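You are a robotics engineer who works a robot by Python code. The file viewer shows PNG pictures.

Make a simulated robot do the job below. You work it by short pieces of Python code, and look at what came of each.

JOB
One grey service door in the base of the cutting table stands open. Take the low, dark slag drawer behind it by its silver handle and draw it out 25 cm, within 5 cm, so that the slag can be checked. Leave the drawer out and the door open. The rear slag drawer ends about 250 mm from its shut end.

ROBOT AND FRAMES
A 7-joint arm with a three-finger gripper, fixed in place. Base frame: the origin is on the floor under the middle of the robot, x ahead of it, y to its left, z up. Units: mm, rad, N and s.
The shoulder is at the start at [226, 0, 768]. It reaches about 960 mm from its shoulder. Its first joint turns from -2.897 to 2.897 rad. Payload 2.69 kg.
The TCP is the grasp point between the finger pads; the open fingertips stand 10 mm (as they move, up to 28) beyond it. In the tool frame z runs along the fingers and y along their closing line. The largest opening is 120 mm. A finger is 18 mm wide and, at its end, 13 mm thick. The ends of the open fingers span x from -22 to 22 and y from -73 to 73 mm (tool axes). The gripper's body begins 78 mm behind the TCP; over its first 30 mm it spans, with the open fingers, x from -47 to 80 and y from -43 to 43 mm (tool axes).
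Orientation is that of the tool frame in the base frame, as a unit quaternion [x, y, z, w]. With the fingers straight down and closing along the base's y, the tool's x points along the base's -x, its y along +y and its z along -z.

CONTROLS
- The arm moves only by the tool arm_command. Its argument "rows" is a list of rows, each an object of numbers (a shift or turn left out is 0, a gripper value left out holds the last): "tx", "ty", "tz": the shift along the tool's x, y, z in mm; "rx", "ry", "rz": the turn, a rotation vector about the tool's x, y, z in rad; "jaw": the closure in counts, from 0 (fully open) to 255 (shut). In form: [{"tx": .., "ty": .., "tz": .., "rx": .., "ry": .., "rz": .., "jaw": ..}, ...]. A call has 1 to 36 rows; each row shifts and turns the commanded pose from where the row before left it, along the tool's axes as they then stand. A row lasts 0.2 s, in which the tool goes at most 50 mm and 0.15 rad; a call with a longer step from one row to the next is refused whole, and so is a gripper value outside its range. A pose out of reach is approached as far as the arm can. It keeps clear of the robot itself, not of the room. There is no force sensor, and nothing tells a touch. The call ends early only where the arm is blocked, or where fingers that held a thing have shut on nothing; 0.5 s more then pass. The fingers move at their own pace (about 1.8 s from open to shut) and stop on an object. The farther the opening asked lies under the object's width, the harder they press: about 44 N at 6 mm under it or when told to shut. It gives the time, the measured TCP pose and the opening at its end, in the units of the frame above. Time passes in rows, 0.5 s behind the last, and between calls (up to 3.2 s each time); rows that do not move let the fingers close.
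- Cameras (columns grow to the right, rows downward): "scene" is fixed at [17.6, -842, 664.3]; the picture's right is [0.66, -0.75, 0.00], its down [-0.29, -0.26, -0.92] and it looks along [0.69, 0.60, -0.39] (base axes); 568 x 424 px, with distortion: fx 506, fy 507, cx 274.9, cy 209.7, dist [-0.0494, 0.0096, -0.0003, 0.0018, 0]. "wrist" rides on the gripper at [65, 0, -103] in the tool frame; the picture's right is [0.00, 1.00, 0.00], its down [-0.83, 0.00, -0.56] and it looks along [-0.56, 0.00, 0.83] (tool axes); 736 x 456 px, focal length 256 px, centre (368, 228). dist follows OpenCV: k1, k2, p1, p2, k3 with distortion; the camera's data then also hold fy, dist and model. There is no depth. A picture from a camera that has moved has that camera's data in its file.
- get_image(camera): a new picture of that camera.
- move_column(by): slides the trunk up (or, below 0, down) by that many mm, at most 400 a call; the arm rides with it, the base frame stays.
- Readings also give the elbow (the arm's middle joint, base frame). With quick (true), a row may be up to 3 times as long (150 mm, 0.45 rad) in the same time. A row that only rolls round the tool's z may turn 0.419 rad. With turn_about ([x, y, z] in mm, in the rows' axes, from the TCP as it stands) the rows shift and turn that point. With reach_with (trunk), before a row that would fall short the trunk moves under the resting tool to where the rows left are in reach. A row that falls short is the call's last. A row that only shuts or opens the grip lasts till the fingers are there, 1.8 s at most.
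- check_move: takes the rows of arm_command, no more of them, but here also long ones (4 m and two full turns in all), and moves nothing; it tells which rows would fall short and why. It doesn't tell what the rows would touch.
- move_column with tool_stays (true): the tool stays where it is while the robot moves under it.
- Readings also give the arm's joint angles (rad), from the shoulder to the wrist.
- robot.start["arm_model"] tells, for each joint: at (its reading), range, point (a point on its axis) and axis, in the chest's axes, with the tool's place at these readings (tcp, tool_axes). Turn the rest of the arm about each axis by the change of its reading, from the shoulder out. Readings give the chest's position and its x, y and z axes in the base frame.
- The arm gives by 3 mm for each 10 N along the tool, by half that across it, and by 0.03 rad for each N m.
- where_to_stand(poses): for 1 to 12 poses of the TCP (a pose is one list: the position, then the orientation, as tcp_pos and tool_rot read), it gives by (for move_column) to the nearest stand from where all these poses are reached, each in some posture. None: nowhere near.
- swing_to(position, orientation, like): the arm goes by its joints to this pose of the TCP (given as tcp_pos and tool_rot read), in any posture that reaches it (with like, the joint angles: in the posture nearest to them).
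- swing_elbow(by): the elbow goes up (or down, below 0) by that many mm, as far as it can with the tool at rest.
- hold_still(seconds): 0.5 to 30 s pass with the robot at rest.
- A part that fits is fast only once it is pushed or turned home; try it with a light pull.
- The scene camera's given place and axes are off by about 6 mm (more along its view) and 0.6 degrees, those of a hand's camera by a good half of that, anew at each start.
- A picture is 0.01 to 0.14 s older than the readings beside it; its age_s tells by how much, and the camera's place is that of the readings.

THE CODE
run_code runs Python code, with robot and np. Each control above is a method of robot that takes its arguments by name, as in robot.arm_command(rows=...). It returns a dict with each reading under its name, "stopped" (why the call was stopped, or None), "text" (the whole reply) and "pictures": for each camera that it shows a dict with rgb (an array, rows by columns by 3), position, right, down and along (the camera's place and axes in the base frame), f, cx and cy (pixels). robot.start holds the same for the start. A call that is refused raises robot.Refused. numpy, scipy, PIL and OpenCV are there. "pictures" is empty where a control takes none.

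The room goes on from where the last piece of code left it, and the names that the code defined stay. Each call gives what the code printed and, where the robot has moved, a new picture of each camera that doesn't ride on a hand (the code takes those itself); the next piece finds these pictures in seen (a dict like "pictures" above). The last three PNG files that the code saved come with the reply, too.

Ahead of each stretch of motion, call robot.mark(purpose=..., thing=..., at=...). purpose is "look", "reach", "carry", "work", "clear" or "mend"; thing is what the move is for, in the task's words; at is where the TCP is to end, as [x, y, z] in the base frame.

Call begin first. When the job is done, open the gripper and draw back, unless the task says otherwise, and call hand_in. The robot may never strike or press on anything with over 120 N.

Request:
begin()

```text
The code runs in /workdir/runs/start0.
t: 0.0
tcp_pos: [489.5, -51.5, 479.0]
tool_rot: [0.0, 1.0, -0.001, -0.001]
width: 119.9
joint angles: [-1.155, 1.005, 1.623, 2.56, -1.201, -2.011, -1.337]
elbow: [380.8, 262.7, 571.5]
trunk travel left (down, up): [-345.0, 268.0]
chest position: [125.1, -0.8, 767.6]
chest axes: [[1.0, 0.0, 0.0], [0.0, 1.0, 0.0], [0.0, 0.0, 1.0]]
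at 0 s; pictures: scene
```

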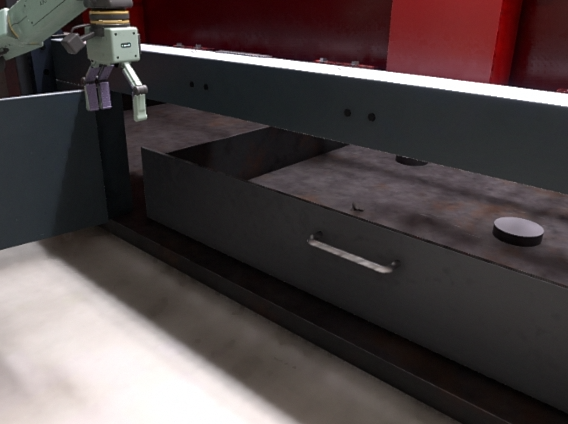

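```python
from PIL import Image
import cv2
print({k:v for k,v in robot.start.items() if k!='pictures'})
s=robot.get_image(camera='scene'); w=robot.get_image(camera='wrist')
print(s['text']); print(w['text'])
S0=s['pictures']['scene']; W0=w['pictures']['wrist']
for P in (S0,W0): print({k:v for k,v in P.items() if k!='rgb'})
def save(P,name,scale=2,gamma=0.6,box=None):
    im=P['rgb']
    if box: im=im[box[1]:box[3],box[0]:box[2]]
    im=(255*(im/255.)**gamma).astype(np.uint8)
    im=cv2.resize(im,None,fx=scale,fy=scale,interpolation=cv2.INTER_CUBIC)
    Image.fromarray(im).save(name)
save(S0,'s.png'); save(W0,'w.png')
```

```text
{'stopped': None, 'text': 't: 0.0\ntcp_pos: [489.5, -51.5, 479.0]\ntool_rot: [0.0, 1.0, -0.001, -0.001]\nwidth: 119.9\njoint angles: [-1.155, 1.005, 1.623, 2.56, -1.201, -2.011, -1.337]\nelbow: [380.8, 262.7, 571.5]\ntrunk travel left (down, up): [-345.0, 268.0]\nchest position: [125.1, -0.8, 767.6]\nchest axes: [[1.0, 0.0, 0.0], [0.0, 1.0, 0.0], [0.0, 0.0, 1.0]]', 't': 0.0, 'tcp_pos': [489.5, -51.5, 479.0], 'tool_rot': [0.0, 1.0, -0.001, -0.001], 'width': 119.9, 'joint angles': [-1.155, 1.005, 1.623, 2.56, -1.201, -2.011, -1.337], 'elbow': [380.8, 262.7, 571.5], 'trunk travel left (down, up)': [-345.0, 268.0], 'chest position': [125.1, -0.8, 767.6], 'chest axes': [[1.0, 0.0, 0.0], [0.0, 1.0, 0.0], [0.0, 0.0, 1.0]], 'arm_model': {'at': [-1.15488, 1.00496, 1.62263, 2.56005, -1.19991, -2.00992, -1.33779], 'range': [[-2.86234, 2.86234], [-1.15192, 2.16421], [-2.56563, 2.56563], [0.03491, 2.56563], [-2.86234, 2.86234], [-2.00713, 2.00713], [-3.00197, 3.00197]], 'point': [[100.0, 0.0, 100.0], [100.0, 0.0, 0.0], [136.8, 83.4, -57.9], [254.6, 262.8, -194.6], [312.1, 163.7, -157.4], [363.7, -51.9, -53.6], [363.4, -51.9, -123.6]], 'axis': [[0.0, 0.0, -1.0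], [0.9147, -0.404, 0.0], [0.341, 0.7722, -0.5362], [-0.2637, -0.4689, -0.843], [0.2107, -0.8808, 0.424], [-0.9729, -0.2312, 0.0031], [-0.0033, 0.0006, -1.0]], 'slides': [False, False, False, False, False, False, False], 'tcp': [362.9, -51.8, -289.0], 'tool_axes': [[-1.0, -0.0003, 0.0033], [-0.0003, 1.0, 0.0006], [-0.0033, 0.0006, -1.0]]}}
taken
taken
{'position': array([  17.6, -842. ,  664.3]), 'right': array([ 0.6568, -0.7541,  0.    ]), 'down': array([-0.2938, -0.2559, -0.921 ]), 'along': array([ 0.6945,  0.6049, -0.3896]), 'f': 506.0, 'cx': 274.9, 'cy': 209.7, 'fy': 507.0, 'dist': array([-0.0494,  0.0096, -0.0003,  0.0018,  0.    ]), 'model': 'radial', 'age_s': 0.082}
{'position': array([422.4, -51.5, 582.9]), 'right': array([-5.3e-03,  1.0e+00,  9.0e-04]), 'down': array([0.8338, 0.004 , 0.552 ]), 'along': array([ 0.552 ,  0.0036, -0.8338]), 'f': 256.1, 'cx': 368.0, 'cy': 228.0, 'age_s': 0.029}
at 0 s; pictures: s.png, w.png
```

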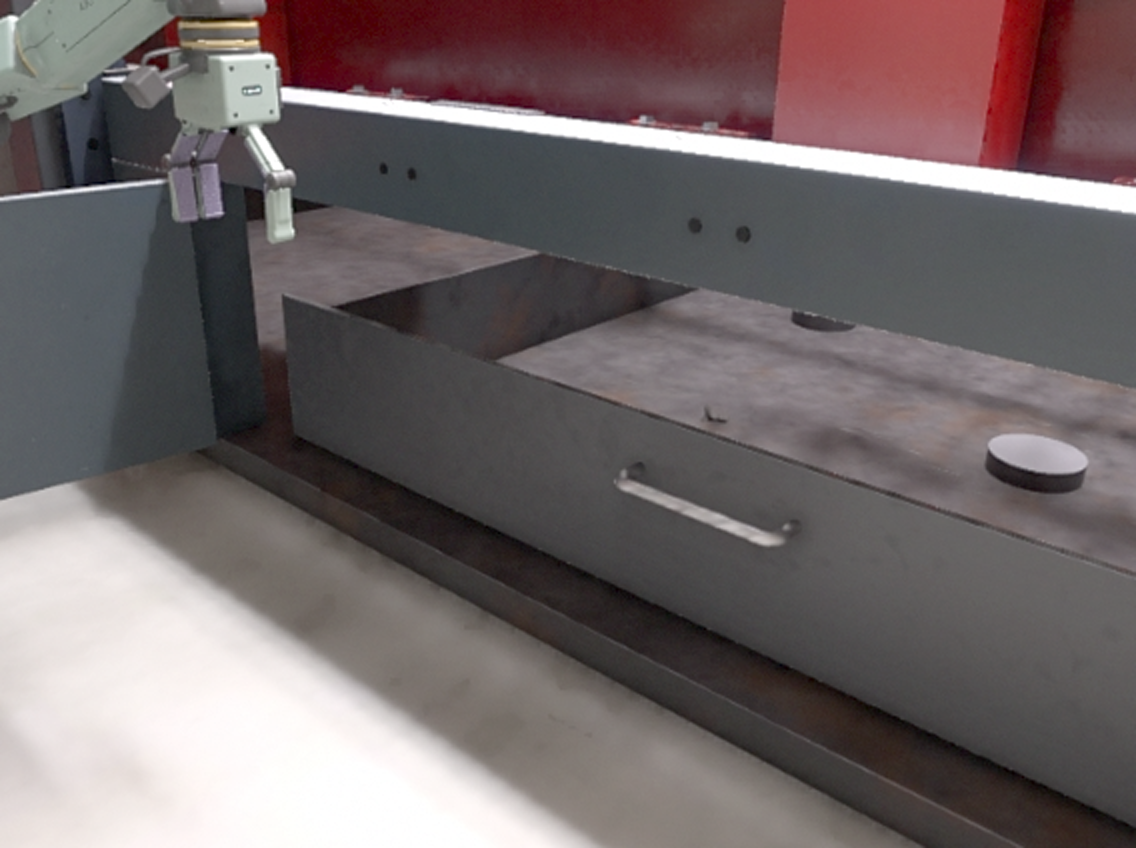

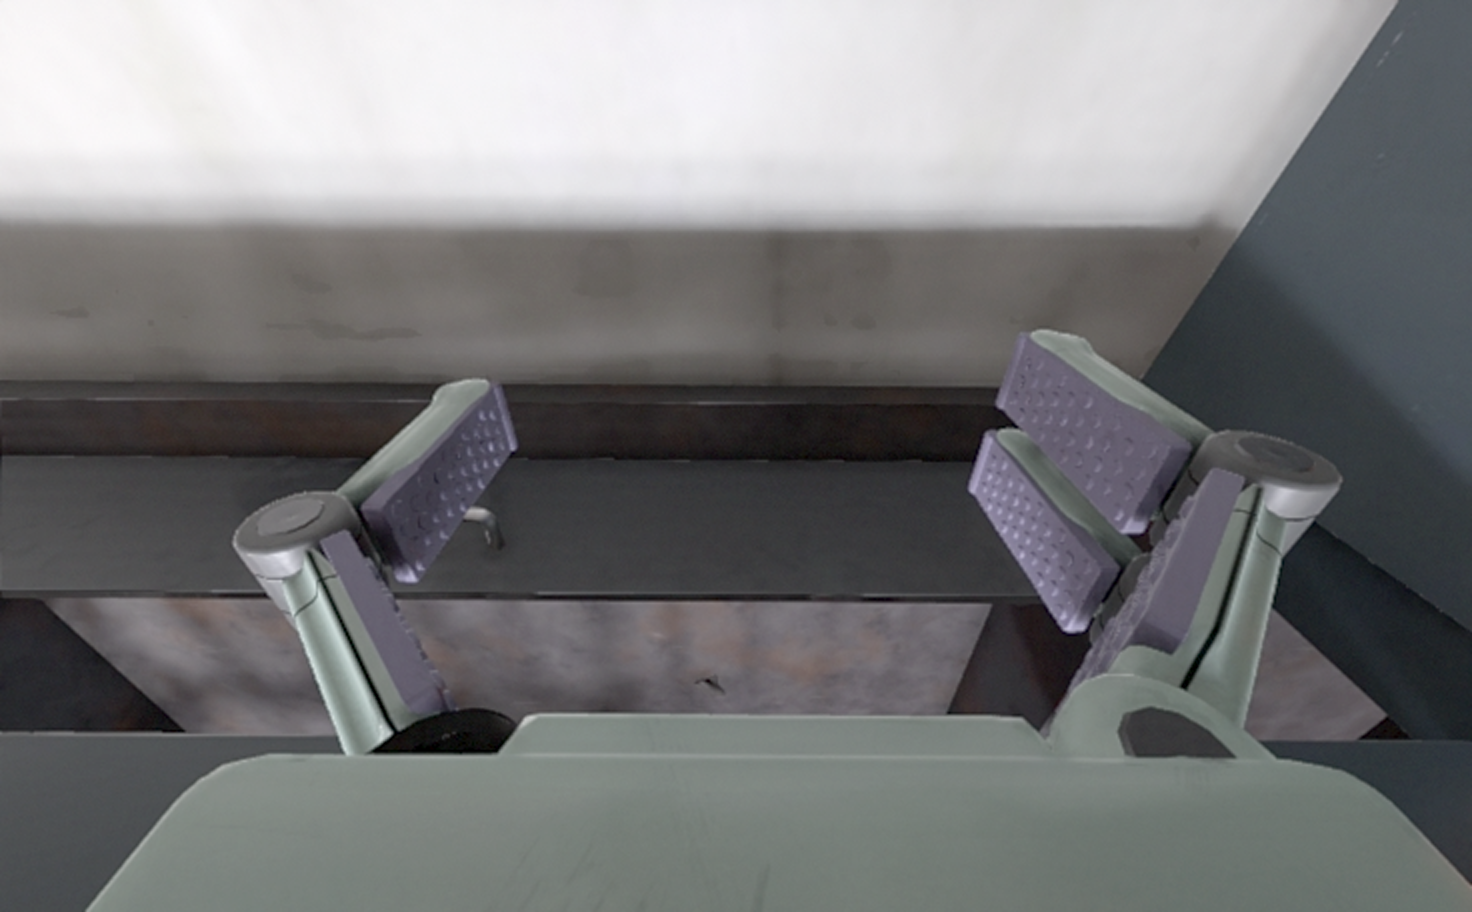

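```python
save(S0,'a.png',scale=10,box=(295,215,415,290))
save(W0,'b.png',scale=12,box=(215,235,275,305))
save(S0,'c.png',scale=6,box=(0,0,200,240))
```

```text
at 0 s; pictures: a.png, b.png, c.png
```

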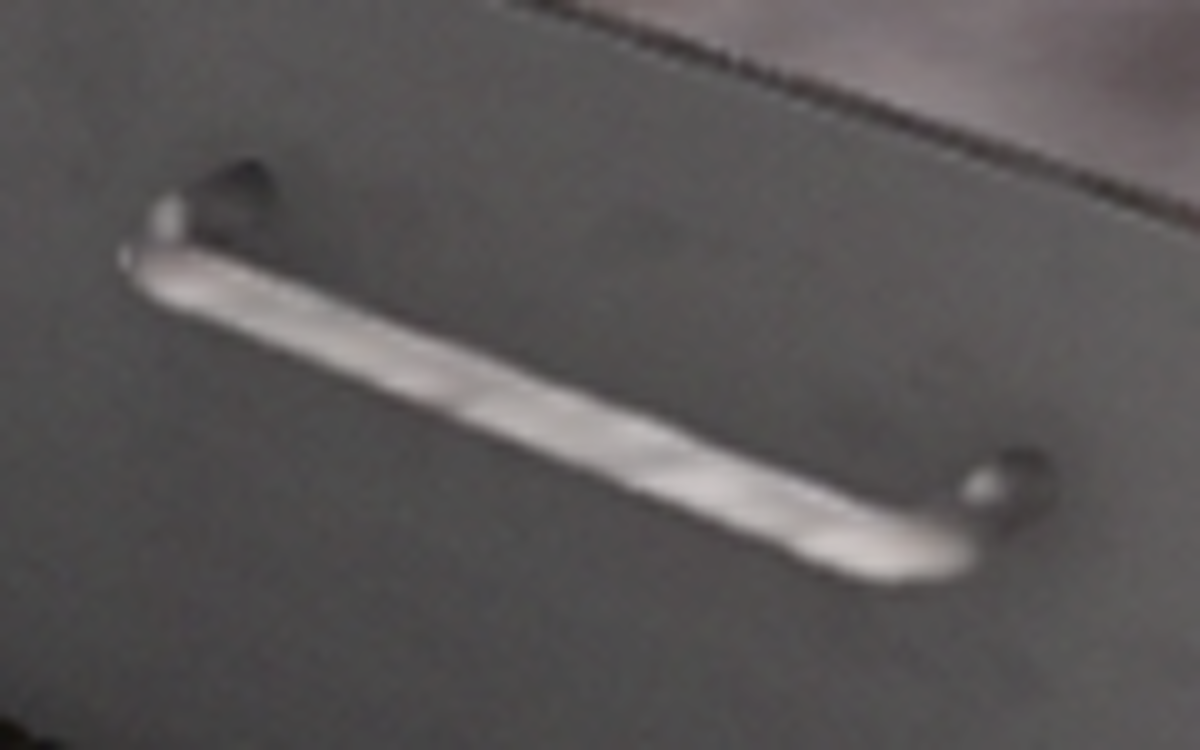

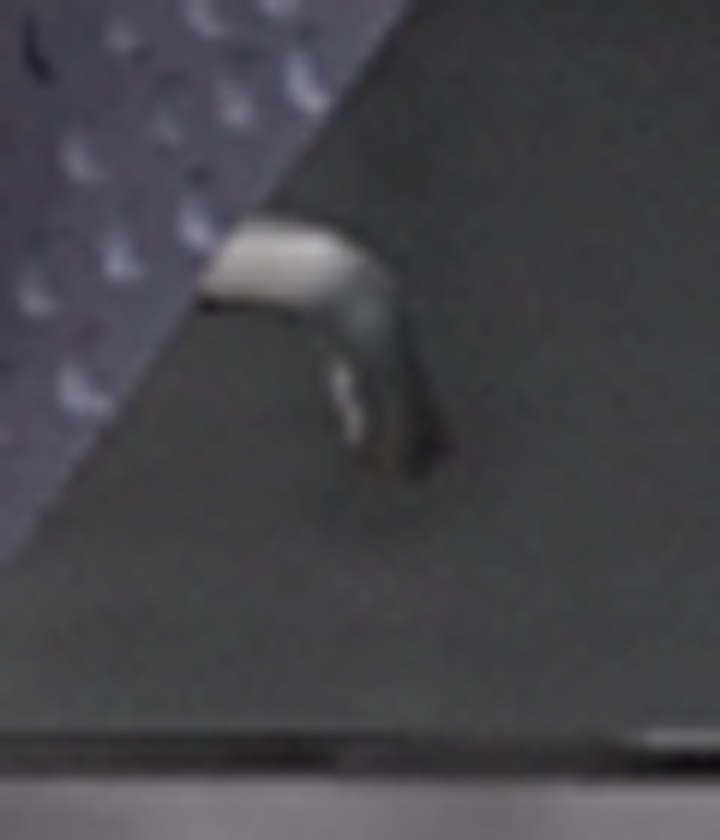

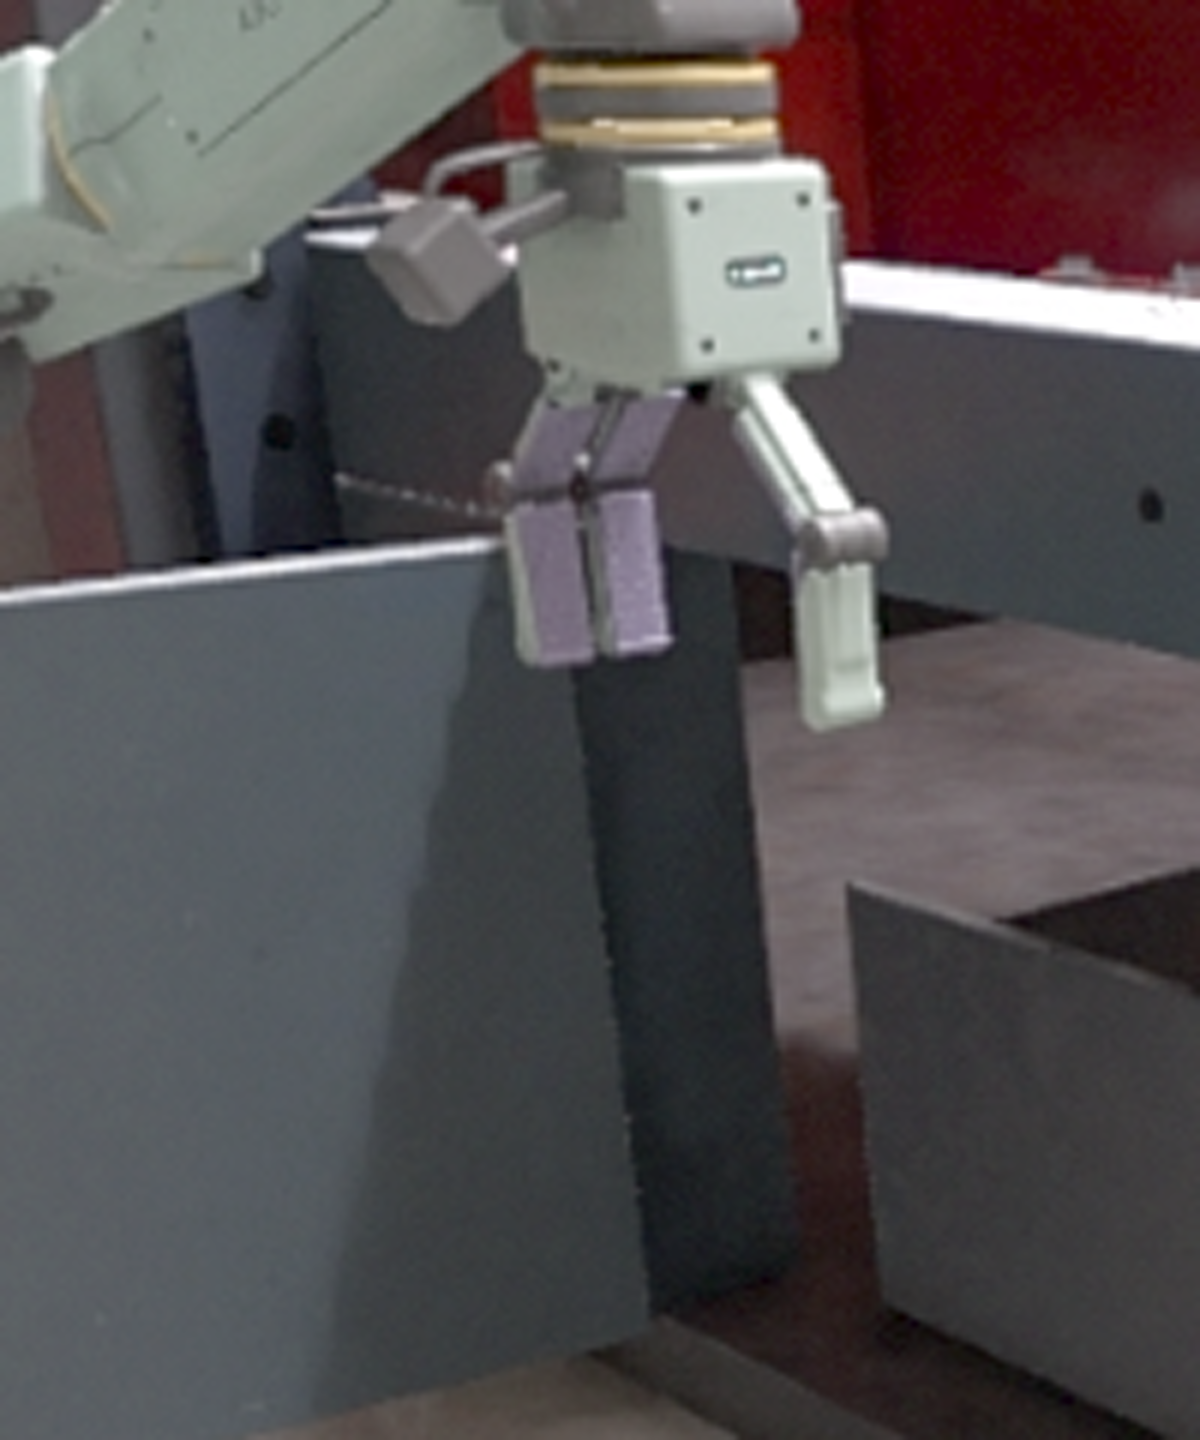

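```python
from scipy.spatial.transform import Rotation as Rot, Slerp
np.set_printoptions(precision=3,suppress=True)
def ray(P,u,v):
    K=np.array([[P['f'],0,P['cx']],[0,P.get('fy',P['f']),P['cy']],[0,0,1.]])
    d=np.array(P.get('dist',np.zeros(5)),float)
    x,y=cv2.undistortPoints(np.array([[[u,v]]],float),K,d)[0,0]
    r=x*np.array(P['right'])+y*np.array(P['down'])+np.array(P['along'])
    return np.array(P['position'],float),r/np.linalg.norm(r)
def proj(P,X):
    X=np.atleast_2d(np.array(X,float))-P['position']
    C=np.stack([X@P['right'],X@P['down'],X@P['along']],1)
    K=np.array([[P['f'],0,P['cx']],[0,P.get('fy',P['f']),P['cy']],[0,0,1.]])
    d=np.array(P.get('dist',np.zeros(5)),float)
    return cv2.projectPoints(C,np.zeros(3),np.zeros(3),K,d)[0][:,0]
def tri(*rs):
    A=np.zeros((3,3));b=np.zeros(3)
    for o,d in rs:
        M=np.eye(3)-np.outer(d,d);A+=M;b+=M@o
    X=np.linalg.solve(A,b)
    return X,[np.linalg.norm(np.cross(X-o,d)) for o,d in rs]
def hit(r,ax,val):
    o,d=r; return o+d*(val-o[ax])/d[ax]
def pl(P,a,b):
    o,d1=ray(P,*a);_,d2=ray(P,*b);n=np.cross(d1,d2);return o,n/np.linalg.norm(n)
def hitp(r,p):
    o,d=r;q,n=p;return o+d*((q-o)@n)/(d@n)
print('foot L',tri(ray(S0,295+24.5-.5,215+19-.5),ray(W0,215+405/12-.5,235+450/12-.5)))
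print('corner L',tri(ray(S0,295+15-.5,215+25.5-.5),ray(W0,215+345/12-.5,235+285/12-.5)))
print('scrap',tri(ray(S0,356,208),ray(W0,355,341)))
def edge(name,wa,wb,spts):
    p=pl(W0,wa,wb)
    print(name,[hitp(ray(S0,*s),p) for s in spts])
edge('top of front',(20,297),(500,300),[(142,147),(250,181),(400,231),(565,285)])
edge('bottom of front',(20,228),(480,230.5),[(147,217),(565,409)])
edge('sill top front',(20,199.5),(480,202),[(110,220),(510,422)])
edge('sill floor',(20,190.5),(480,193),[(100,226),(460,422)])
edge('beam bottom',(20,366),(690,370),[(124,94),(270,126),(565,192)])
edge('door bottom',(698,0),(575,183),[(0,249),(108,221)])
```

```text
foot L (array([ 783.765, -290.524,  208.306]), [np.float64(5.964900121135982), np.float64(5.964900121135968)])
corner L (array([ 749.319, -292.067,  206.838]), [np.float64(6.0464979957233105), np.float64(6.046497995723287)])
scrap (array([1247.333,  -93.529,   62.544]), [np.float64(7.591310366053307), np.float64(7.59131036605319)])
top of front [array([741.726, 243.644, 306.932]), array([ 744.354, -139.093,  303.015]), array([ 760.365, -483.843,  287.642]), array([ 767.785, -748.89 ,  280.067])]
bottom of front [array([744.714, 259.042, 104.618]), array([ 762.449, -794.346,   75.349])]
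sill top front [array([678.45 , 341.773,  93.531]), array([ 692.476, -734.538,   64.058])]
sill floor [array([672.141, 391.01 ,  62.428]), array([ 693.658, -661.536,   15.081])]
beam bottom [array([642.933, 144.628, 467.326]), array([ 656.727, -274.115,  458.362]), array([ 668.428, -736.46 ,  450.327])]
door bottom [array([408.772, 429.705,  77.42 ]), array([695.9  , 385.05 ,  71.782])]
at 0 s; pictures: none, as the robot has not moved
```

```python
from scipy.optimize import least_squares
from scipy.ndimage import map_coordinates, gaussian_filter
def edgepts(P,a,b,n=25,half=3.5):
    g=gaussian_filter((P['rgb'].astype(float)/255).mean(2)**0.6,0.7)
    a=np.array(a,float);b=np.array(b,float);t=(b-a)/np.linalg.norm(b-a);nn=np.array([-t[1],t[0]])
    out=[]
    for s in np.linspace(0.03,0.97,n):
        c=a+(b-a)*s;o=np.arange(-half,half+.01,.1)
        v=np.mean([map_coordinates(g,[(c+k*t)[1]+o*nn[1],(c+k*t)[0]+o*nn[0]],order=3,mode='nearest') for k in range(-3,4)],0)
        gr=np.abs(np.gradient(v));out.append(c+o[gr.argmax()]*nn)
    return np.array(out)
E={'bot':(edgepts(S0,(147,217),(565,409)),np.vstack([edgepts(W0,(5,228),(170,229),10),edgepts(W0,(265,229.5),(480,230.5),10)])),
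'sillfloor':(edgepts(S0,(100,226),(460,422)),np.vstack([edgepts(W0,(5,190.5),(210,191.5),10),edgepts(W0,(260,192),(490,193),10)])),
'beam':(edgepts(S0,(350,145),(565,192)),np.vstack([edgepts(W0,(5,366),(165,367),10),edgepts(W0,(640,370),(685,370),5)])),
'top':(edgepts(S0,(255,180),(565,283),half=2.5),np.vstack([edgepts(W0,(30,299),(130,299),10,2),edgepts(W0,(210,299.5),(490,301),10,2)]))}
def adj(P,p):
    Q=dict(P);R=Rot.from_rotvec(p[3:6]).as_matrix()
    Q['position']=P['position']+p[:3]
    for k in('right','down','along'):Q[k]=R@P[k]
    return Q
def res(p):
    S=adj(S0,p[:6]);W=adj(W0,p[6:12]);yaw=p[12]
    d=np.array([-np.sin(yaw),np.cos(yaw),0]);n=np.array([np.cos(yaw),np.sin(yaw),0])
    r=list(p[:3]/6)+list(p[3:6]/.008)+list(p[6:9]/3)+list(p[9:12]/.006)
    F=p[13:16];so=p[16];L=p[17]
    xs={'bot':(F@n,p[18]),'top':(F@n+3,p[19]),'sillfloor':(p[20],0),'beam':(p[21],p[22])}
    for k,(x,z) in xs.items():
        q=n*x+[0,0,z]
        for C,pts in zip((S,W),E[k]):
            m=np.cross(q-C['position'],d);m/=np.linalg.norm(m)
            r+=[ray(C,*u)[1]@m*C['f']/1.0 for u in pts]
    r+=list((proj(S,F)[0]-(319,233.5))/.7)+list((proj(W,F)[0]-(248.25,272))/.7)
    r+=list((proj(S,F-so*n)[0]-(308.5,239.7))/1)+list((proj(W,F-so*n)[0]-(244,257))/1)
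    r+=list((proj(S,F-L*d)[0]-(396.3,263))/.7)
    r+=list((proj(S,p[23:26])[0]-(356,208))/1.5)+list((proj(W,p[23:26])[0]-(355,341))/1.5)
    return np.array(r)
p0=np.r_[np.zeros(13),784,-290,208,35,170,60,270,700,700,430,1247,-93,62]
o=least_squares(res,p0,loss='soft_l1',x_scale='jac');print(o.x,o.cost);print(o.fun[-14:])
S0a=adj(S0,o.x[:6]);W0a=adj(W0,o.x[6:12]);BA=o.x
xf=o.x[13]
print('drawer top left',hit(ray(S0a,142,147),0,xf))
print('beam top front',hit(ray(S0a,565,106),0,o.x[21]))
print('door hinge bottom/top',hit(ray(S0a,108,221),0,o.x[21]),hit(ray(S0a,92,89),0,o.x[21]))
def Rtool(pitch,side):
    z=np.array([np.cos(pitch),0,-np.sin(pitch)]);x=np.array([0,side,0.]);return np.stack([x,np.cross(z,x),z],1)
for side in(1,-1):
  for pd in(0,15,30):
    q=list(Rot.from_matrix(Rtool(np.radians(pd),side)).as_quat())
    print(side,pd,robot.where_to_stand(poses=[[750,-375,208]+q,[620,-375,208]+q,[500,-375,208]+q,[430,-375,240]+q])['text'])
```

```text
[  -6.283   -0.68     6.328   -0.009    0.003    0.012    1.163    0.169
   -3.497   -0.002   -0.003   -0.001   -0.003  776.218 -285.199  208.987
   36.992  180.146   56.509  274.106  702.678  674.335  448.094 1223.206
  -92.44    70.101] 8.041961983389385
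[ 0.087  0.755  0.338  0.365 -0.573  0.295 -0.444  0.811  0.062 -0.168
 -0.031  0.055 -0.013  0.064]
drawer top left [776.218 333.496 273.016]
beam top front [ 674.335 -707.199  551.56 ]
door hinge bottom/top [674.335 390.264  64.061] [674.335 381.373 440.754]
1 0 by: None
1 15 by: -200.0
1 30 by: -200.0
-1 0 by: None
-1 15 by: None
-1 30 by: None
at 0 s; pictures: scene
```

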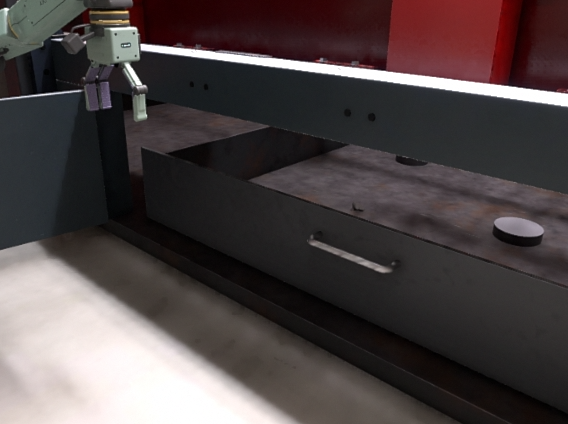

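```python
M=robot.start['arm_model'];q0=np.array(M['at']);rng=np.array(M['range']);PT=np.array(M['point']);AX=np.array(M['axis']);AX/=np.linalg.norm(AX,axis=1)[:,None]
def fk(q,cz=767.6):
    R=np.eye(3);t=np.zeros(3);pts=[]
    for i in range(7):
        pts.append(R@PT[i]+t)
        Ri=Rot.from_rotvec(AX[i]*(q[i]-q0[i])).as_matrix()
        t=R@(PT[i]-Ri@PT[i])+t;R=R@Ri
    c=np.array([125.1,-.8,cz])
    return R@np.array(M['tcp'])+t+c,R@np.array(M['tool_axes']).T,np.array(pts)+c
def ik(p,R,qi,cz,w=0.5):
    def f(q):
        a,B,_=fk(q,cz);return np.r_[a-p,300*Rot.from_matrix(B@R.T).as_rotvec(),w*(q-qi)]
    o=least_squares(f,np.clip(qi,rng[:,0]+1e-3,rng[:,1]-1e-3),bounds=(rng[:,0],rng[:,1]))
    return o.x,np.linalg.norm(o.fun[:6])
def torows(p,R,poses,jaws=None):
    rows=[]
    for i,(p2,R2) in enumerate(poses):
        t=R.T@(np.array(p2)-p);r=Rot.from_matrix(R.T@R2).as_rotvec()
        d=dict(zip(('tx','ty','tz','rx','ry','rz'),map(float,np.r_[t,r])))
        if jaws is not None and jaws[i] is not None:d['jaw']=int(jaws[i])
        rows.append(d);p=np.array(p2,float);R=R2
    return rows
ps=np.array(robot.start['tcp_pos']);Rs=Rot.from_quat(robot.start['tool_rot']).as_matrix()
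H=np.array([739,-375,209.])
for side in(1,-1):
 for pd in (15,30):
  for cz in (767.6,667.6,567.6):
    Rg=Rtool(np.radians(pd),side);pre=H-110*Rg[:,2]
    sl=Slerp([0,1],Rot.from_matrix([Rs,Rg]))
    poses=[(ps+(pre-ps)*s,sl(s).as_matrix()) for s in np.linspace(0,1,13)[1:]]+[(H,Rg)]+[(H-[d,0,0],Rg) for d in(80,160,250)]+[(H-[250,0,0]-70*Rg[:,2],Rg)]
    q=q0.copy();print('side',side,pd,cz)
    for i,(p,R) in enumerate(poses):
        q,e=ik(p,R,q,cz)
        if i in(5,11,12,15,16):print('  ',i,q.round(2),round(e,1),fk(q,cz)[2][3].round())
Rg=Rtool(np.radians(25),1);pre=H-110*Rg[:,2]
print(robot.check_move(rows=torows(ps,Rs,[(pre,Rg),(H,Rg),(H-[250,0,0],Rg),(H-[250,0,0]-70*Rg[:,2],Rg)]))['text'])
```

```text
side 1 15 767.6
   5 [-0.27  1.15  2.04  2.13 -0.5  -1.97 -1.24] 0.0 [544.  56. 606.]
   11 [ 0.45  1.07  2.35  1.24 -0.16 -1.69 -0.94] 0.0 [ 488. -156.  574.]
   12 [ 0.48  1.02  2.36  0.85 -0.16 -1.35 -0.91] 0.0 [ 473. -158.  557.]
   15 [ 0.63  0.91  2.27  1.26 -0.17 -1.93 -1.  ] 0.0 [ 426. -182.  528.]
   16 [ 0.87  1.02  2.36  1.34 -0.52 -2.01 -1.22] 0.0 [ 395. -241.  557.]
side 1 15 667.6
   5 [-0.21  1.43  1.91  2.28 -0.84 -1.99 -1.37] 0.0 [579.  41. 607.]
   11 [ 0.45  1.38  2.43  1.59 -0.39 -1.8  -1.01] 0.0 [ 529. -172.  571.]
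   12 [ 0.41  1.34  2.48  1.3  -0.34 -1.51 -0.95] 0.0 [ 532. -158.  559.]
   15 [ 0.72  1.28  2.43  1.62 -0.6  -2.01 -1.22] 0.0 [ 464. -240.  538.]
   16 [ 0.96  1.38  2.49  1.68 -0.92 -2.01 -1.42] 0.0 [ 407. -298.  570.]
side 1 15 567.6
   5 [-0.21  1.67  1.71  2.35 -1.15 -2.   -1.39] 0.0 [583.  41. 597.]
   11 [ 0.42  1.62  2.38  1.83 -0.54 -1.84 -1.  ] 0.0 [ 545. -169.  561.]
   12 [ 0.36  1.6   2.46  1.58 -0.46 -1.57 -0.94] 0.0 [ 555. -149.  549.]
   15 [ 0.76  1.58  2.46  1.89 -0.85 -2.01 -1.32] 0.0 [ 471. -265.  544.]
   16 [ 0.97  1.65  2.47  1.93 -1.11 -2.01 -1.47] 0.0 [ 412. -310.  569.]
side 1 30 767.6
   5 [-0.36  1.16  1.96  2.17 -0.6  -1.89 -1.12] 0.0 [541.  84. 612.]
   11 [ 0.26  1.18  2.24  1.48 -0.26 -1.57 -0.77] 0.0 [ 532. -111.  611.]
   12 [ 0.32  1.1   2.25  1.06 -0.24 -1.24 -0.73] 0.0 [ 513. -123.  586.]
   15 [ 0.45  0.96  2.22  1.47 -0.21 -1.8  -0.91] 0.0 [ 467. -150.  544.]
   16 [ 0.51  0.95  2.17  1.6  -0.23 -1.98 -0.93] 0.0 [ 456. -163.  541.]
side 1 30 667.6
   5 [-0.31  1.42  1.8   2.29 -0.92 -1.92 -1.23] 0.0 [573.  74. 605.]
   11 [ 0.25  1.45  2.25  1.74 -0.46 -1.65 -0.81] 0.0 [ 562. -116.  602.]
   12 [ 0.25  1.38  2.3   1.41 -0.41 -1.36 -0.75] 0.0 [ 556. -112.  574.]
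   15 [ 0.45  1.22  2.24  1.77 -0.43 -1.93 -0.99] 0.0 [ 510. -171.  523.]
   16 [ 0.63  1.33  2.25  1.87 -0.68 -2.01 -1.18] 0.0 [ 487. -227.  562.]
side 1 30 567.6
   5 [-0.31  1.63  1.59  2.33 -1.23 -1.94 -1.24] 0.0 [578.  74. 589.]
   11 [ 0.21  1.67  2.15  1.92 -0.63 -1.69 -0.78] 0.0 [ 571. -104.  582.]
   12 [ 0.19  1.59  2.25  1.64 -0.53 -1.43 -0.71] 0.0 [574. -95. 552.]
   15 [ 0.44  1.45  2.17  2.   -0.64 -2.01 -1.02] 0.0 [ 533. -179.  503.]
   16 [ 0.65  1.61  2.2   2.07 -0.95 -2.01 -1.25] 0.0 [ 495. -242.  562.]
side -1 15 767.6
   5 [-1.28  0.67  2.3   2.37  0.02 -1.36 -1.96] 0.0 [308. 188. 470.]
   11 [-0.85 -0.31  1.6   1.38  1.57 -0.78 -3.  ] 31.3 [ 179. -107.  425.]
   12 [-1.57 -0.35  2.13  1.13  1.57 -0.61 -3.  ] 43.5 [ 255. -141.  436.]
   15 [-0.23 -0.39  1.21  1.52  1.57 -0.97 -3.  ] 61.0 [112. -61. 429.]
   16 [-0.02 -0.41  1.18  1.58  1.57 -1.15 -3.  ] 64.0 [ 96. -36. 432.]
side -1 15 667.6
   5 [-0.6   1.56  2.07  2.54 -0.41 -1.37 -2.87] 0.0 [539. 177. 646.]
   11 [-0.03  0.15  1.29  1.59  1.14 -1.29 -3.  ] 0.0 [290. -33. 313.]
   12 [ 1.    0.22 -0.1   1.3   1.3  -0.91 -3.  ] 0.1 [290. -94. 324.]
   15 [-0.09 -0.33  1.23  1.66  1.57 -1.14 -3.  ] 13.4 [122. -44. 323.]
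   16 [ 0.11 -0.33  1.23  1.72  1.57 -1.34 -3.  ] 14.8 [118. -22. 323.]
side -1 15 567.6
   5 [-0.55  2.04  1.84  2.57 -0.87 -1.12 -3.  ] 20.3 [520. 140. 722.]
   11 [-0.1   0.58  1.65  1.83  0.74 -1.72 -3.  ] 0.0 [424. -15. 266.]
   12 [-0.06  0.57  1.41  1.58  0.73 -1.41 -3.  ] 0.0 [425. -24. 267.]
   15 [-0.12  0.31  1.82  1.89  1.05 -1.84 -2.97] 0.0 [329. -23. 222.]
   16 [-0.    0.21  1.81  1.93  1.18 -1.93 -2.91] 0.0 [293. -35. 214.]
side -1 30 767.6
   5 [-1.11  0.65  2.08  2.36 -0.17 -1.55 -1.96] 0.0 [343. 169. 471.]
   11 [-1.16 -0.19  2.06  1.48  1.1  -1.   -2.77] 0.0 [221. -89. 417.]
   12 [-1.65 -0.42  2.15  1.06  1.38 -0.64 -2.84] 0.0 [ 268. -163.  447.]
   15 [-0.41 -0.51  1.22  1.49  1.57 -0.86 -3.  ] 4.2 [ 86. -98. 448.]
   16 [-0.2  -0.56  1.18  1.61  1.57 -1.01 -3.  ] 2.0 [ 56. -68. 455.]
side -1 30 667.6
   5 [-0.76  1.07  1.79  2.5  -0.56 -1.66 -2.35] 0.0 [475. 190. 489.]
   11 [-0.11  0.54  1.57  1.74  0.5  -1.62 -3.  ] 0.0 [413. -15. 359.]
   12 [ 0.    0.53  1.32  1.41  0.52 -1.31 -3.  ] 0.0 [415. -36. 362.]
   15 [-0.46  0.14  1.98  1.77  0.92 -1.62 -3.  ] 0.0 [271. -14. 309.]
   16 [-0.41  0.12  2.07  1.87  0.97 -1.79 -2.98] 0.0 [261. -19. 308.]
side -1 30 567.6
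   5 [-0.64  1.26  1.46  2.55 -0.91 -1.78 -2.45] 0.0 [522. 176. 459.]
   11 [-0.05  0.78  1.55  1.92  0.28 -1.86 -3.  ] 0.0 [480. -22. 312.]
   12 [-0.07  0.77  1.48  1.64  0.27 -1.55 -3.  ] 0.0 [480. -18. 311.]
   15 [ 0.    0.46  1.71  2.    0.65 -2.   -3.  ] 0.0 [379. -36. 242.]
   16 [ 0.21  0.21  1.48  2.07  0.95 -2.01 -2.78] 0.0 [295. -51. 216.]
every row is in reach
at 0 s; pictures: scene
```

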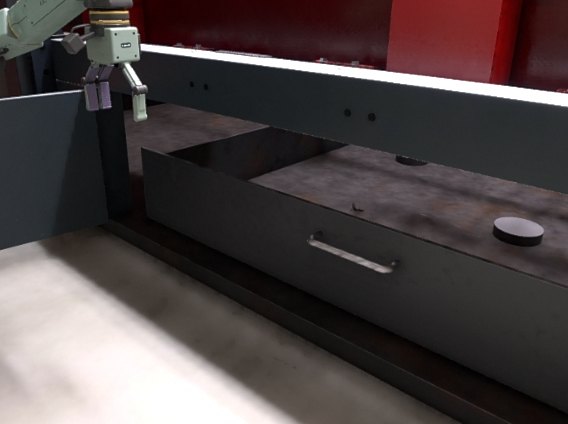

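```python
Rg=Rtool(np.radians(20),1);pre=H-85*Rg[:,2]
def ease(n,ramp=0.25):
    t=(np.arange(n)+.5)/n;v=np.minimum(1,np.minimum(t,1-t)/ramp);return np.cumsum(v)/v.sum()
sl=Slerp([0,1],Rot.from_matrix([Rs,Rg]));c=pre-90*Rg[:,2];b=ps+[20,-130,-70]
ss=np.clip(ease(19),0,1)
poses=[((1-s)**3*ps+3*s*(1-s)**2*b+3*s*s*(1-s)*c+s**3*pre,sl(s).as_matrix()) for s in ss]
rows=torows(ps,Rs,poses,[None]*6+[160]*13)
print(max(np.linalg.norm([r['tx'],r['ty'],r['tz']]) for r in rows),max(np.linalg.norm([r['rx'],r['ry'],r['rz']]) for r in rows))
ck=robot.check_move(rows=torows(ps,Rs,poses+[(H,Rg),(H-[258,0,0],Rg),(H-[258,0,0]-70*Rg[:,2],Rg)]))['text'];print(ck)
q=q0.copy()
for p,R in poses:
    q,e=ik(p,R,q,767.6);print(p.round(),q.round(2),fk(q)[2][3].round())
if 'every row is in reach' in ck:
    robot.mark(purpose='reach',thing='silver handle of the slag drawer',at=[float(v) for v in pre])
    r=robot.arm_command(rows=rows);print(r['text'])
    W1=robot.get_image(camera='wrist')['pictures']['wrist'];save(W1,'w.png')
```

```text
37.69084480018547 0.1337726883278188
every row is in reach
[490. -54. 477.] [-1.15  1.01  1.63  2.56 -1.19 -2.01 -1.33] [382. 261. 574.]
[491. -63. 473.] [-1.1   1.01  1.65  2.56 -1.15 -2.01 -1.34] [394. 255. 575.]
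[494. -78. 464.] [-1.03  1.02  1.69  2.55 -1.08 -2.01 -1.35] [413. 242. 577.]
[ 498. -100.  452.] [-0.92  1.04  1.74  2.52 -0.99 -2.01 -1.36] [440. 221. 579.]
[ 505. -128.  434.] [-0.77  1.05  1.79  2.47 -0.88 -2.01 -1.37] [471. 189. 583.]
[ 513. -159.  415.] [-0.62  1.07  1.84  2.39 -0.79 -2.01 -1.37] [498. 151. 586.]
[ 522. -189.  395.] [-0.47  1.08  1.89  2.3  -0.7  -2.   -1.35] [519. 111. 589.]
[ 533. -219.  374.] [-0.33  1.09  1.92  2.19 -0.63 -1.98 -1.32] [533.  70. 592.]
[ 544. -248.  354.] [-0.2   1.11  1.96  2.07 -0.58 -1.96 -1.27] [541.  30. 595.]
[ 556. -275.  334.] [-0.08  1.12  1.99  1.95 -0.52 -1.92 -1.22] [544.  -7. 597.]
[ 570. -300.  315.] [ 0.03  1.13  2.03  1.83 -0.47 -1.88 -1.17] [542. -41. 599.]
[ 584. -323.  297.] [ 0.13  1.13  2.07  1.71 -0.43 -1.83 -1.11] [537. -71. 599.]
[ 599. -342.  280.] [ 0.21  1.13  2.12  1.59 -0.38 -1.78 -1.06] [530. -97. 598.]
[ 614. -357.  265.] [ 0.28  1.13  2.17  1.48 -0.34 -1.73 -1.01] [ 522. -118.  596.]
[ 630. -367.  253.] [ 0.34  1.13  2.23  1.39 -0.29 -1.67 -0.96] [ 514. -132.  594.]
[ 643. -373.  246.] [ 0.37  1.13  2.28  1.33 -0.26 -1.63 -0.93] [ 509. -140.  592.]
[ 652. -375.  241.] [ 0.39  1.12  2.31  1.29 -0.23 -1.6  -0.91] [ 506. -143.  591.]
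[ 657. -375.  239.] [ 0.39  1.12  2.34  1.27 -0.21 -1.59 -0.9 ] [ 505. -145.  590.]
[ 659. -375.  238.] [ 0.4   1.12  2.35  1.27 -0.21 -1.58 -0.9 ] [ 505. -145.  590.]
t: 4.3
tcp_pos: [659.1, -375.2, 236.7]
tool_rot: [0.578, 0.579, 0.408, 0.404]
width: 45.0
joint angles: [0.396, 1.115, 2.335, 1.26, -0.201, -1.588, -0.892]
elbow: [505.4, -145.0, 587.3]
joints allow a turn about the tool's z of: [4.014, -2.793]
trunk travel left (down, up): [-345.0, 268.0]
chest position: [125.1, -0.8, 767.2]
chest axes: [[1.0, 0.0, 0.0], [0.0, 1.0, 0.0], [0.0, 0.0, 1.0]]
at 4 s; pictures: scene, w.png
```

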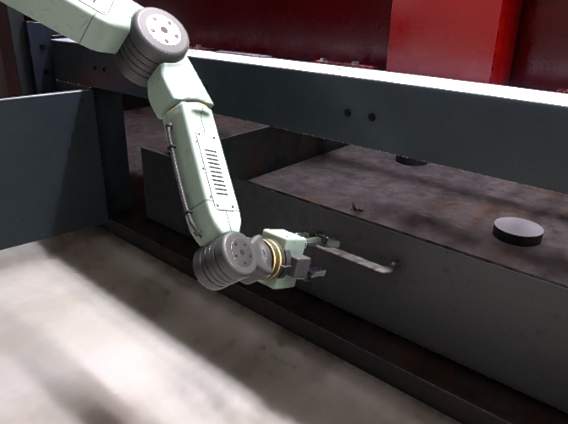

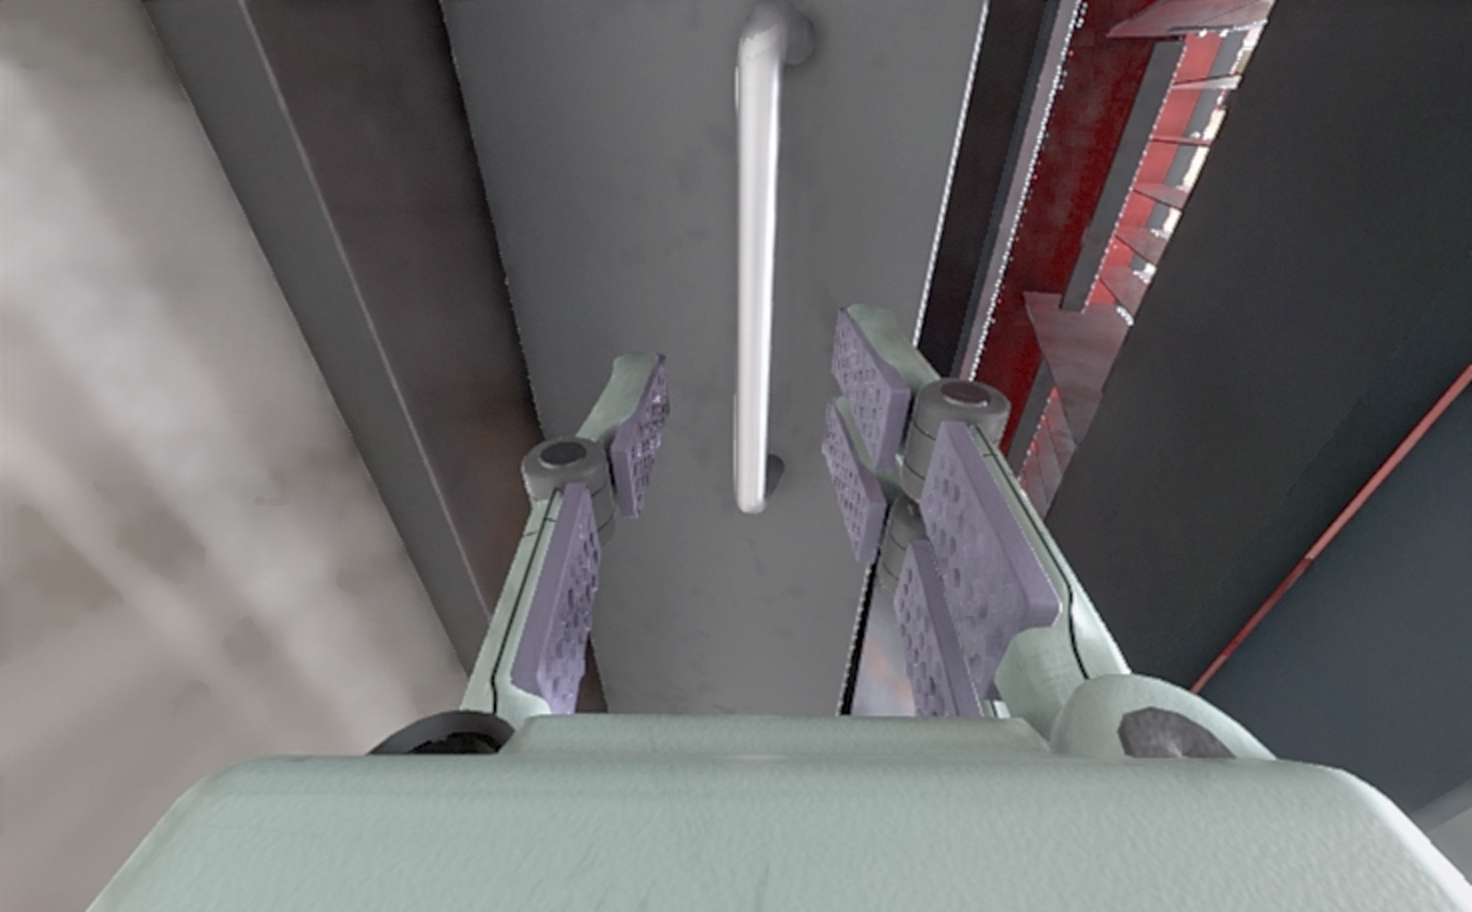

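```python
S1=seen['scene'];r1=r
save(W1,'a.png',scale=8,box=(345,0,435,60));save(W1,'b.png',scale=6,box=(290,140,470,290));save(S1,'c.png',scale=7,box=(240,205,410,305))
print({k:v for k,v in W1.items() if k!='rgb'})
print(tri(ray(W1,394,18),ray(S0a,319,233.5),ray(W0a,248.25,272)))
print(tri(ray(W1,384,234),ray(S0a,396.3,263)))
```

```text
{'position': array([ 562. , -309.4,  272.9]), 'right': array([0.342, 0.004, 0.94 ]), 'down': array([-0.518, -0.834,  0.192]), 'along': array([ 0.784, -0.552, -0.283]), 'f': 256.1, 'cx': 368.0, 'cy': 228.0, 'age_s': 0.025}
(array([ 774.619, -285.896,  211.794]), [np.float64(2.2514927702086647), np.float64(0.7089961975993297), np.float64(1.9267040753773248)])
(array([ 776.12 , -465.014,  211.228]), [np.float64(2.4214451838089253), np.float64(2.421445183808898)])
at 4 s; pictures: a.png, b.png, c.png
```

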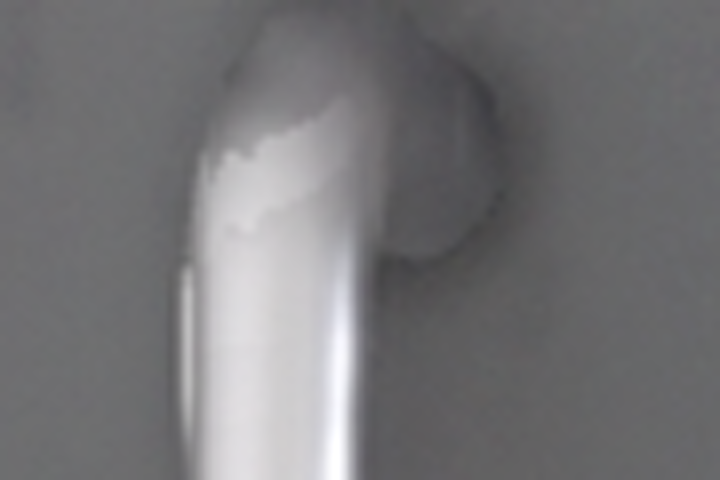

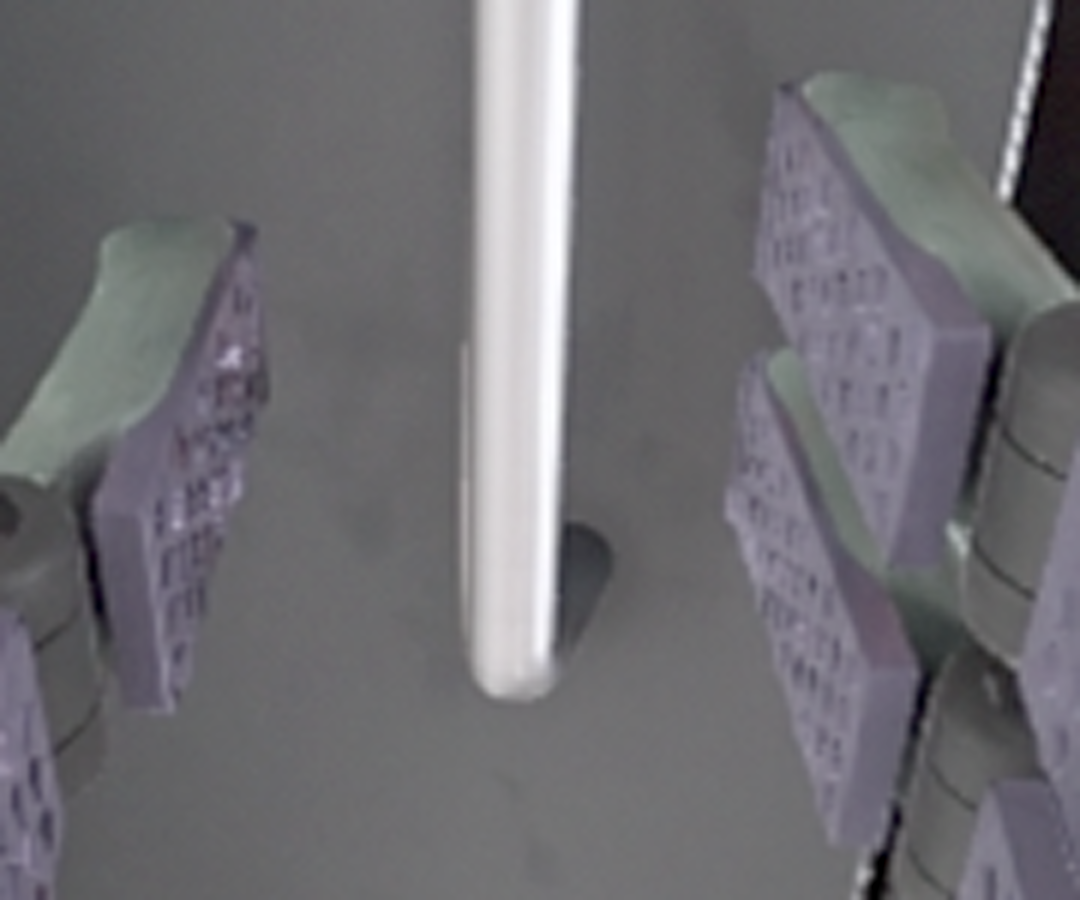

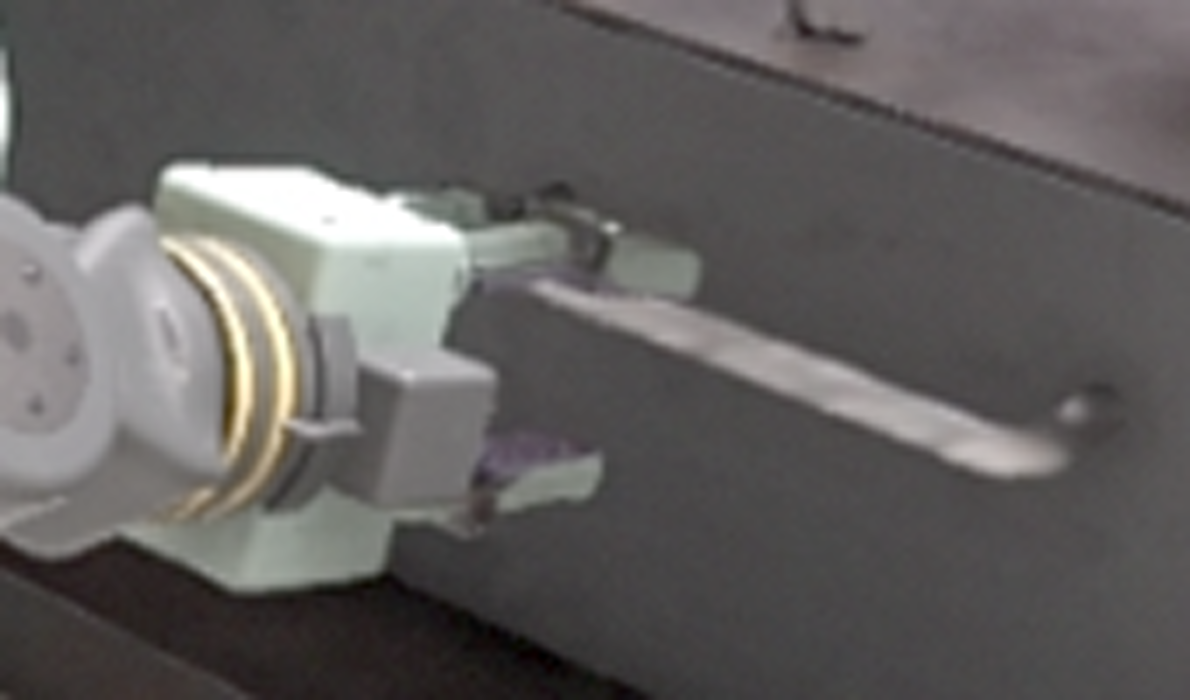

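```python
def adjw(P,p):
    B=np.stack([P['right'],P['down'],P['along']],1);return adj(P,np.r_[B@p[:3],B@p[3:6]])
WT={'position':np.array([65,0,-103.]),'right':np.array([0,1,0.]),'f':256.1,'cx':368.,'cy':228.}
R1=Rot.from_quat(r1['tool_rot']).as_matrix()
WT['down']=R1.T@W1['down'];WT['along']=R1.T@W1['along'];WT['right']=R1.T@W1['right'];WT['position']=R1.T@(W1['position']-r1['tcp_pos']);print(WT)
E1={'bot':edgepts(W1,(220,0),(269,212),15),'sillfloor':edgepts(W1,(71,0),(234,337),15),'top':np.array([(492.5,2),(476,86),(459,170),(432,284),(421,352.)])}
tipsX=np.array([[9,-60,10],[-9,-60,10],[22,60,10],[4,60,10],[-4,60,10],[-22,60,10.]]);tipsU=np.array([(500,386),(517,449),(1022,335),(997,403),(987,433),(969,489)])/2-.25
print(proj(WT,tipsX)-tipsU)
def res(p):
    S=adj(S0,p[:6]);W=adjw(W0,p[6:12]);V=adjw(W1,p[6:12]);yaw=p[12]
    d=np.array([-np.sin(yaw),np.cos(yaw),0]);n=np.array([np.cos(yaw),np.sin(yaw),0])
    r=list(p[:3]/6)+list(p[3:6]/.008)+list(p[6:9]/3)+list(p[9:12]/.006)
    F=p[13:16];so=p[16];L=p[17]
    xs={'bot':(F@n,p[18]),'top':(F@n+2,p[19]),'sillfloor':(p[20],0),'beam':(p[21],p[22])}
    def ln(C,q,pts,sg):
        m=np.cross(q-C['position'],d);m/=np.linalg.norm(m)
        return [ray(C,*u)[1]@m*C['f']/sg for u in pts]
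    for k,(x,z) in xs.items():
        q=n*x+[0,0,z]
        for C,pts in zip((S,W,V),E[k]+(E1.get(k,[]),)): r+=ln(C,q,pts,1.5)
    r+=list(((proj(adjw(WT,p[6:12]),tipsX)-tipsU)/3).ravel())
    r+=ln(V,F-so*n,[(378.8,45),(377.3,142),(374.3,240)],.7)+ln(S,F-so*n,[(334.5,250.5),(364.5,262)],.7)
    r+=list((proj(S,F)[0]-(319,233.5))/.7)+list((proj(W,F)[0]-(248.25,272))/.7)+list((proj(V,F)[0]-(396,19))/1.5)
    r+=list((proj(S,F-so*n)[0]-(308.5,239.7))/1)+list((proj(W,F-so*n)[0]-(244,257))/1)
    r+=list((proj(S,F-L*d)[0]-(396.3,263))/.7)+list((proj(V,F-L*d)[0]-(384.5,233))/1.5)
    r+=list((proj(S,p[23:26])[0]-(356,208))/1.5)+list((proj(W,p[23:26])[0]-(355,341))/1.5)
    return np.array(r)
o=least_squares(res,np.r_[BA[:6],np.zeros(6),BA[12:]],loss='soft_l1',x_scale='jac');print(o.x,o.cost);print(o.fun[-35:])
print(np.sqrt(np.diag(np.linalg.inv(o.jac.T@o.jac))))
B2=o.x;S0a=adj(S0,B2[:6]);yaw=B2[12];dv=np.array([-np.sin(yaw),np.cos(yaw),0]);nv=np.array([np.cos(yaw),np.sin(yaw),0])
H2=B2[13:16]-B2[16]*nv-B2[17]/2*dv;print('bar',H2,R1.T@(H2-r1['tcp_pos']))
WTa=adjw(WT,B2[6:12])
print('tips now',hit(ray(WTa,290+255/6-.5,140+225/6-.5),1,-22.5),hit(ray(WTa,290+780/6-.5,140+90/6-.5),1,22.5),hit(ray(WTa,290+935/6-.5,140+335/6-.5),1,22.5))
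```

```text
{'position': array([  66.365,    0.892, -103.263]), 'right': array([0.006, 1.   , 0.002]), 'f': 256.1, 'cx': 368.0, 'cy': 228.0, 'down': array([-0.83 ,  0.006, -0.557]), 'along': array([-0.557,  0.002,  0.831])}
[[ -5.846   3.017]
 [ -5.409   2.056]
 [-15.505   5.027]
 [-13.13    5.058]
 [-12.142   3.54 ]
 [-11.256   2.812]]
[  -0.777   -3.774    2.171   -0.01    -0.001    0.007   -4.678    0.191
    3.669   -0.013    0.001    0.      -0.006  788.249 -291.838  206.755
   37.733  181.905   52.966  270.807  711.838  692.777  442.845 1249.524
  -95.31    63.724] 16.391223537128113
[-0.108 -0.562  0.033 -0.54  -0.337 -0.2   -0.111  0.243  0.003 -0.118
 -0.121 -0.116 -0.036  1.17   0.407 -0.757 -0.574 -0.019 -0.014  0.647
  1.286 -0.021  0.525 -0.812 -0.189 -0.232  1.565  1.07  -0.629  0.199
 -1.042  0.14  -0.261  0.058 -0.31 ]
[ 4.647  5.688  4.036  0.004  0.005  0.005  0.791  0.946  1.061  0.004
  0.003  0.003  0.005  1.905  1.138  0.974  1.957  2.358  1.706  1.055
  2.483  9.093  4.343 13.089  5.383  7.947]
bar [ 750.005 -382.576  206.755] [-7.891  2.762 95.629]
tips now [  9.578 -22.5    25.904] [21.27  22.5   27.834] [ 24.346  22.5   -22.908]
at 4 s; pictures: none, as the robot has not moved
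```

```python
tips0=tipsX.copy()
def res2(p):
    global tipsX
    tipsX=tips0.copy();tipsX[:,1]+=np.sign(tips0[:,1])*p[26]+p[28];tipsX[:,2]+=p[27]
    return np.r_[res(p[:26]),p[26]/1.5,p[27]/2,p[28]/1.5]
o=least_squares(res2,np.r_[B2,0,0,0],x_scale='jac');print(o.x,o.cost)
print(np.sqrt(np.diag(np.linalg.inv(o.jac.T@o.jac))))
B2=o.x[:26];S0a=adj(S0,B2[:6]);yaw=B2[12];dv=np.array([-np.sin(yaw),np.cos(yaw),0]);nv=np.array([np.cos(yaw),np.sin(yaw),0])
H2=B2[13:16]-B2[16]*nv-B2[17]/2*dv;print('bar',H2,R1.T@(H2-r1['tcp_pos']))
```

```text
[  -2.095   -4.878    4.013   -0.009    0.       0.007   -3.88     1.445
    1.823   -0.01     0.001    0.      -0.006  787.194 -291.182  208.037
   37.936  182.198   53.744  271.786  711.093  694.925  443.064 1247.379
  -94.602   64.718    0.302   -1.673    0.818] 19.366606181316936
[ 4.605  4.511  3.965  0.003  0.004  0.004  1.145  1.107  1.611  0.003
  0.003  0.003  0.004  1.619  1.2    1.341  1.52   1.658  1.718  1.328
  2.062  8.381  4.158 12.388  5.305  7.631  0.974  1.531  1.03 ]
bar [ 748.742 -382.064  208.037] [-7.369  3.537 94.008]
at 4 s; pictures: none, as the robot has not moved
```

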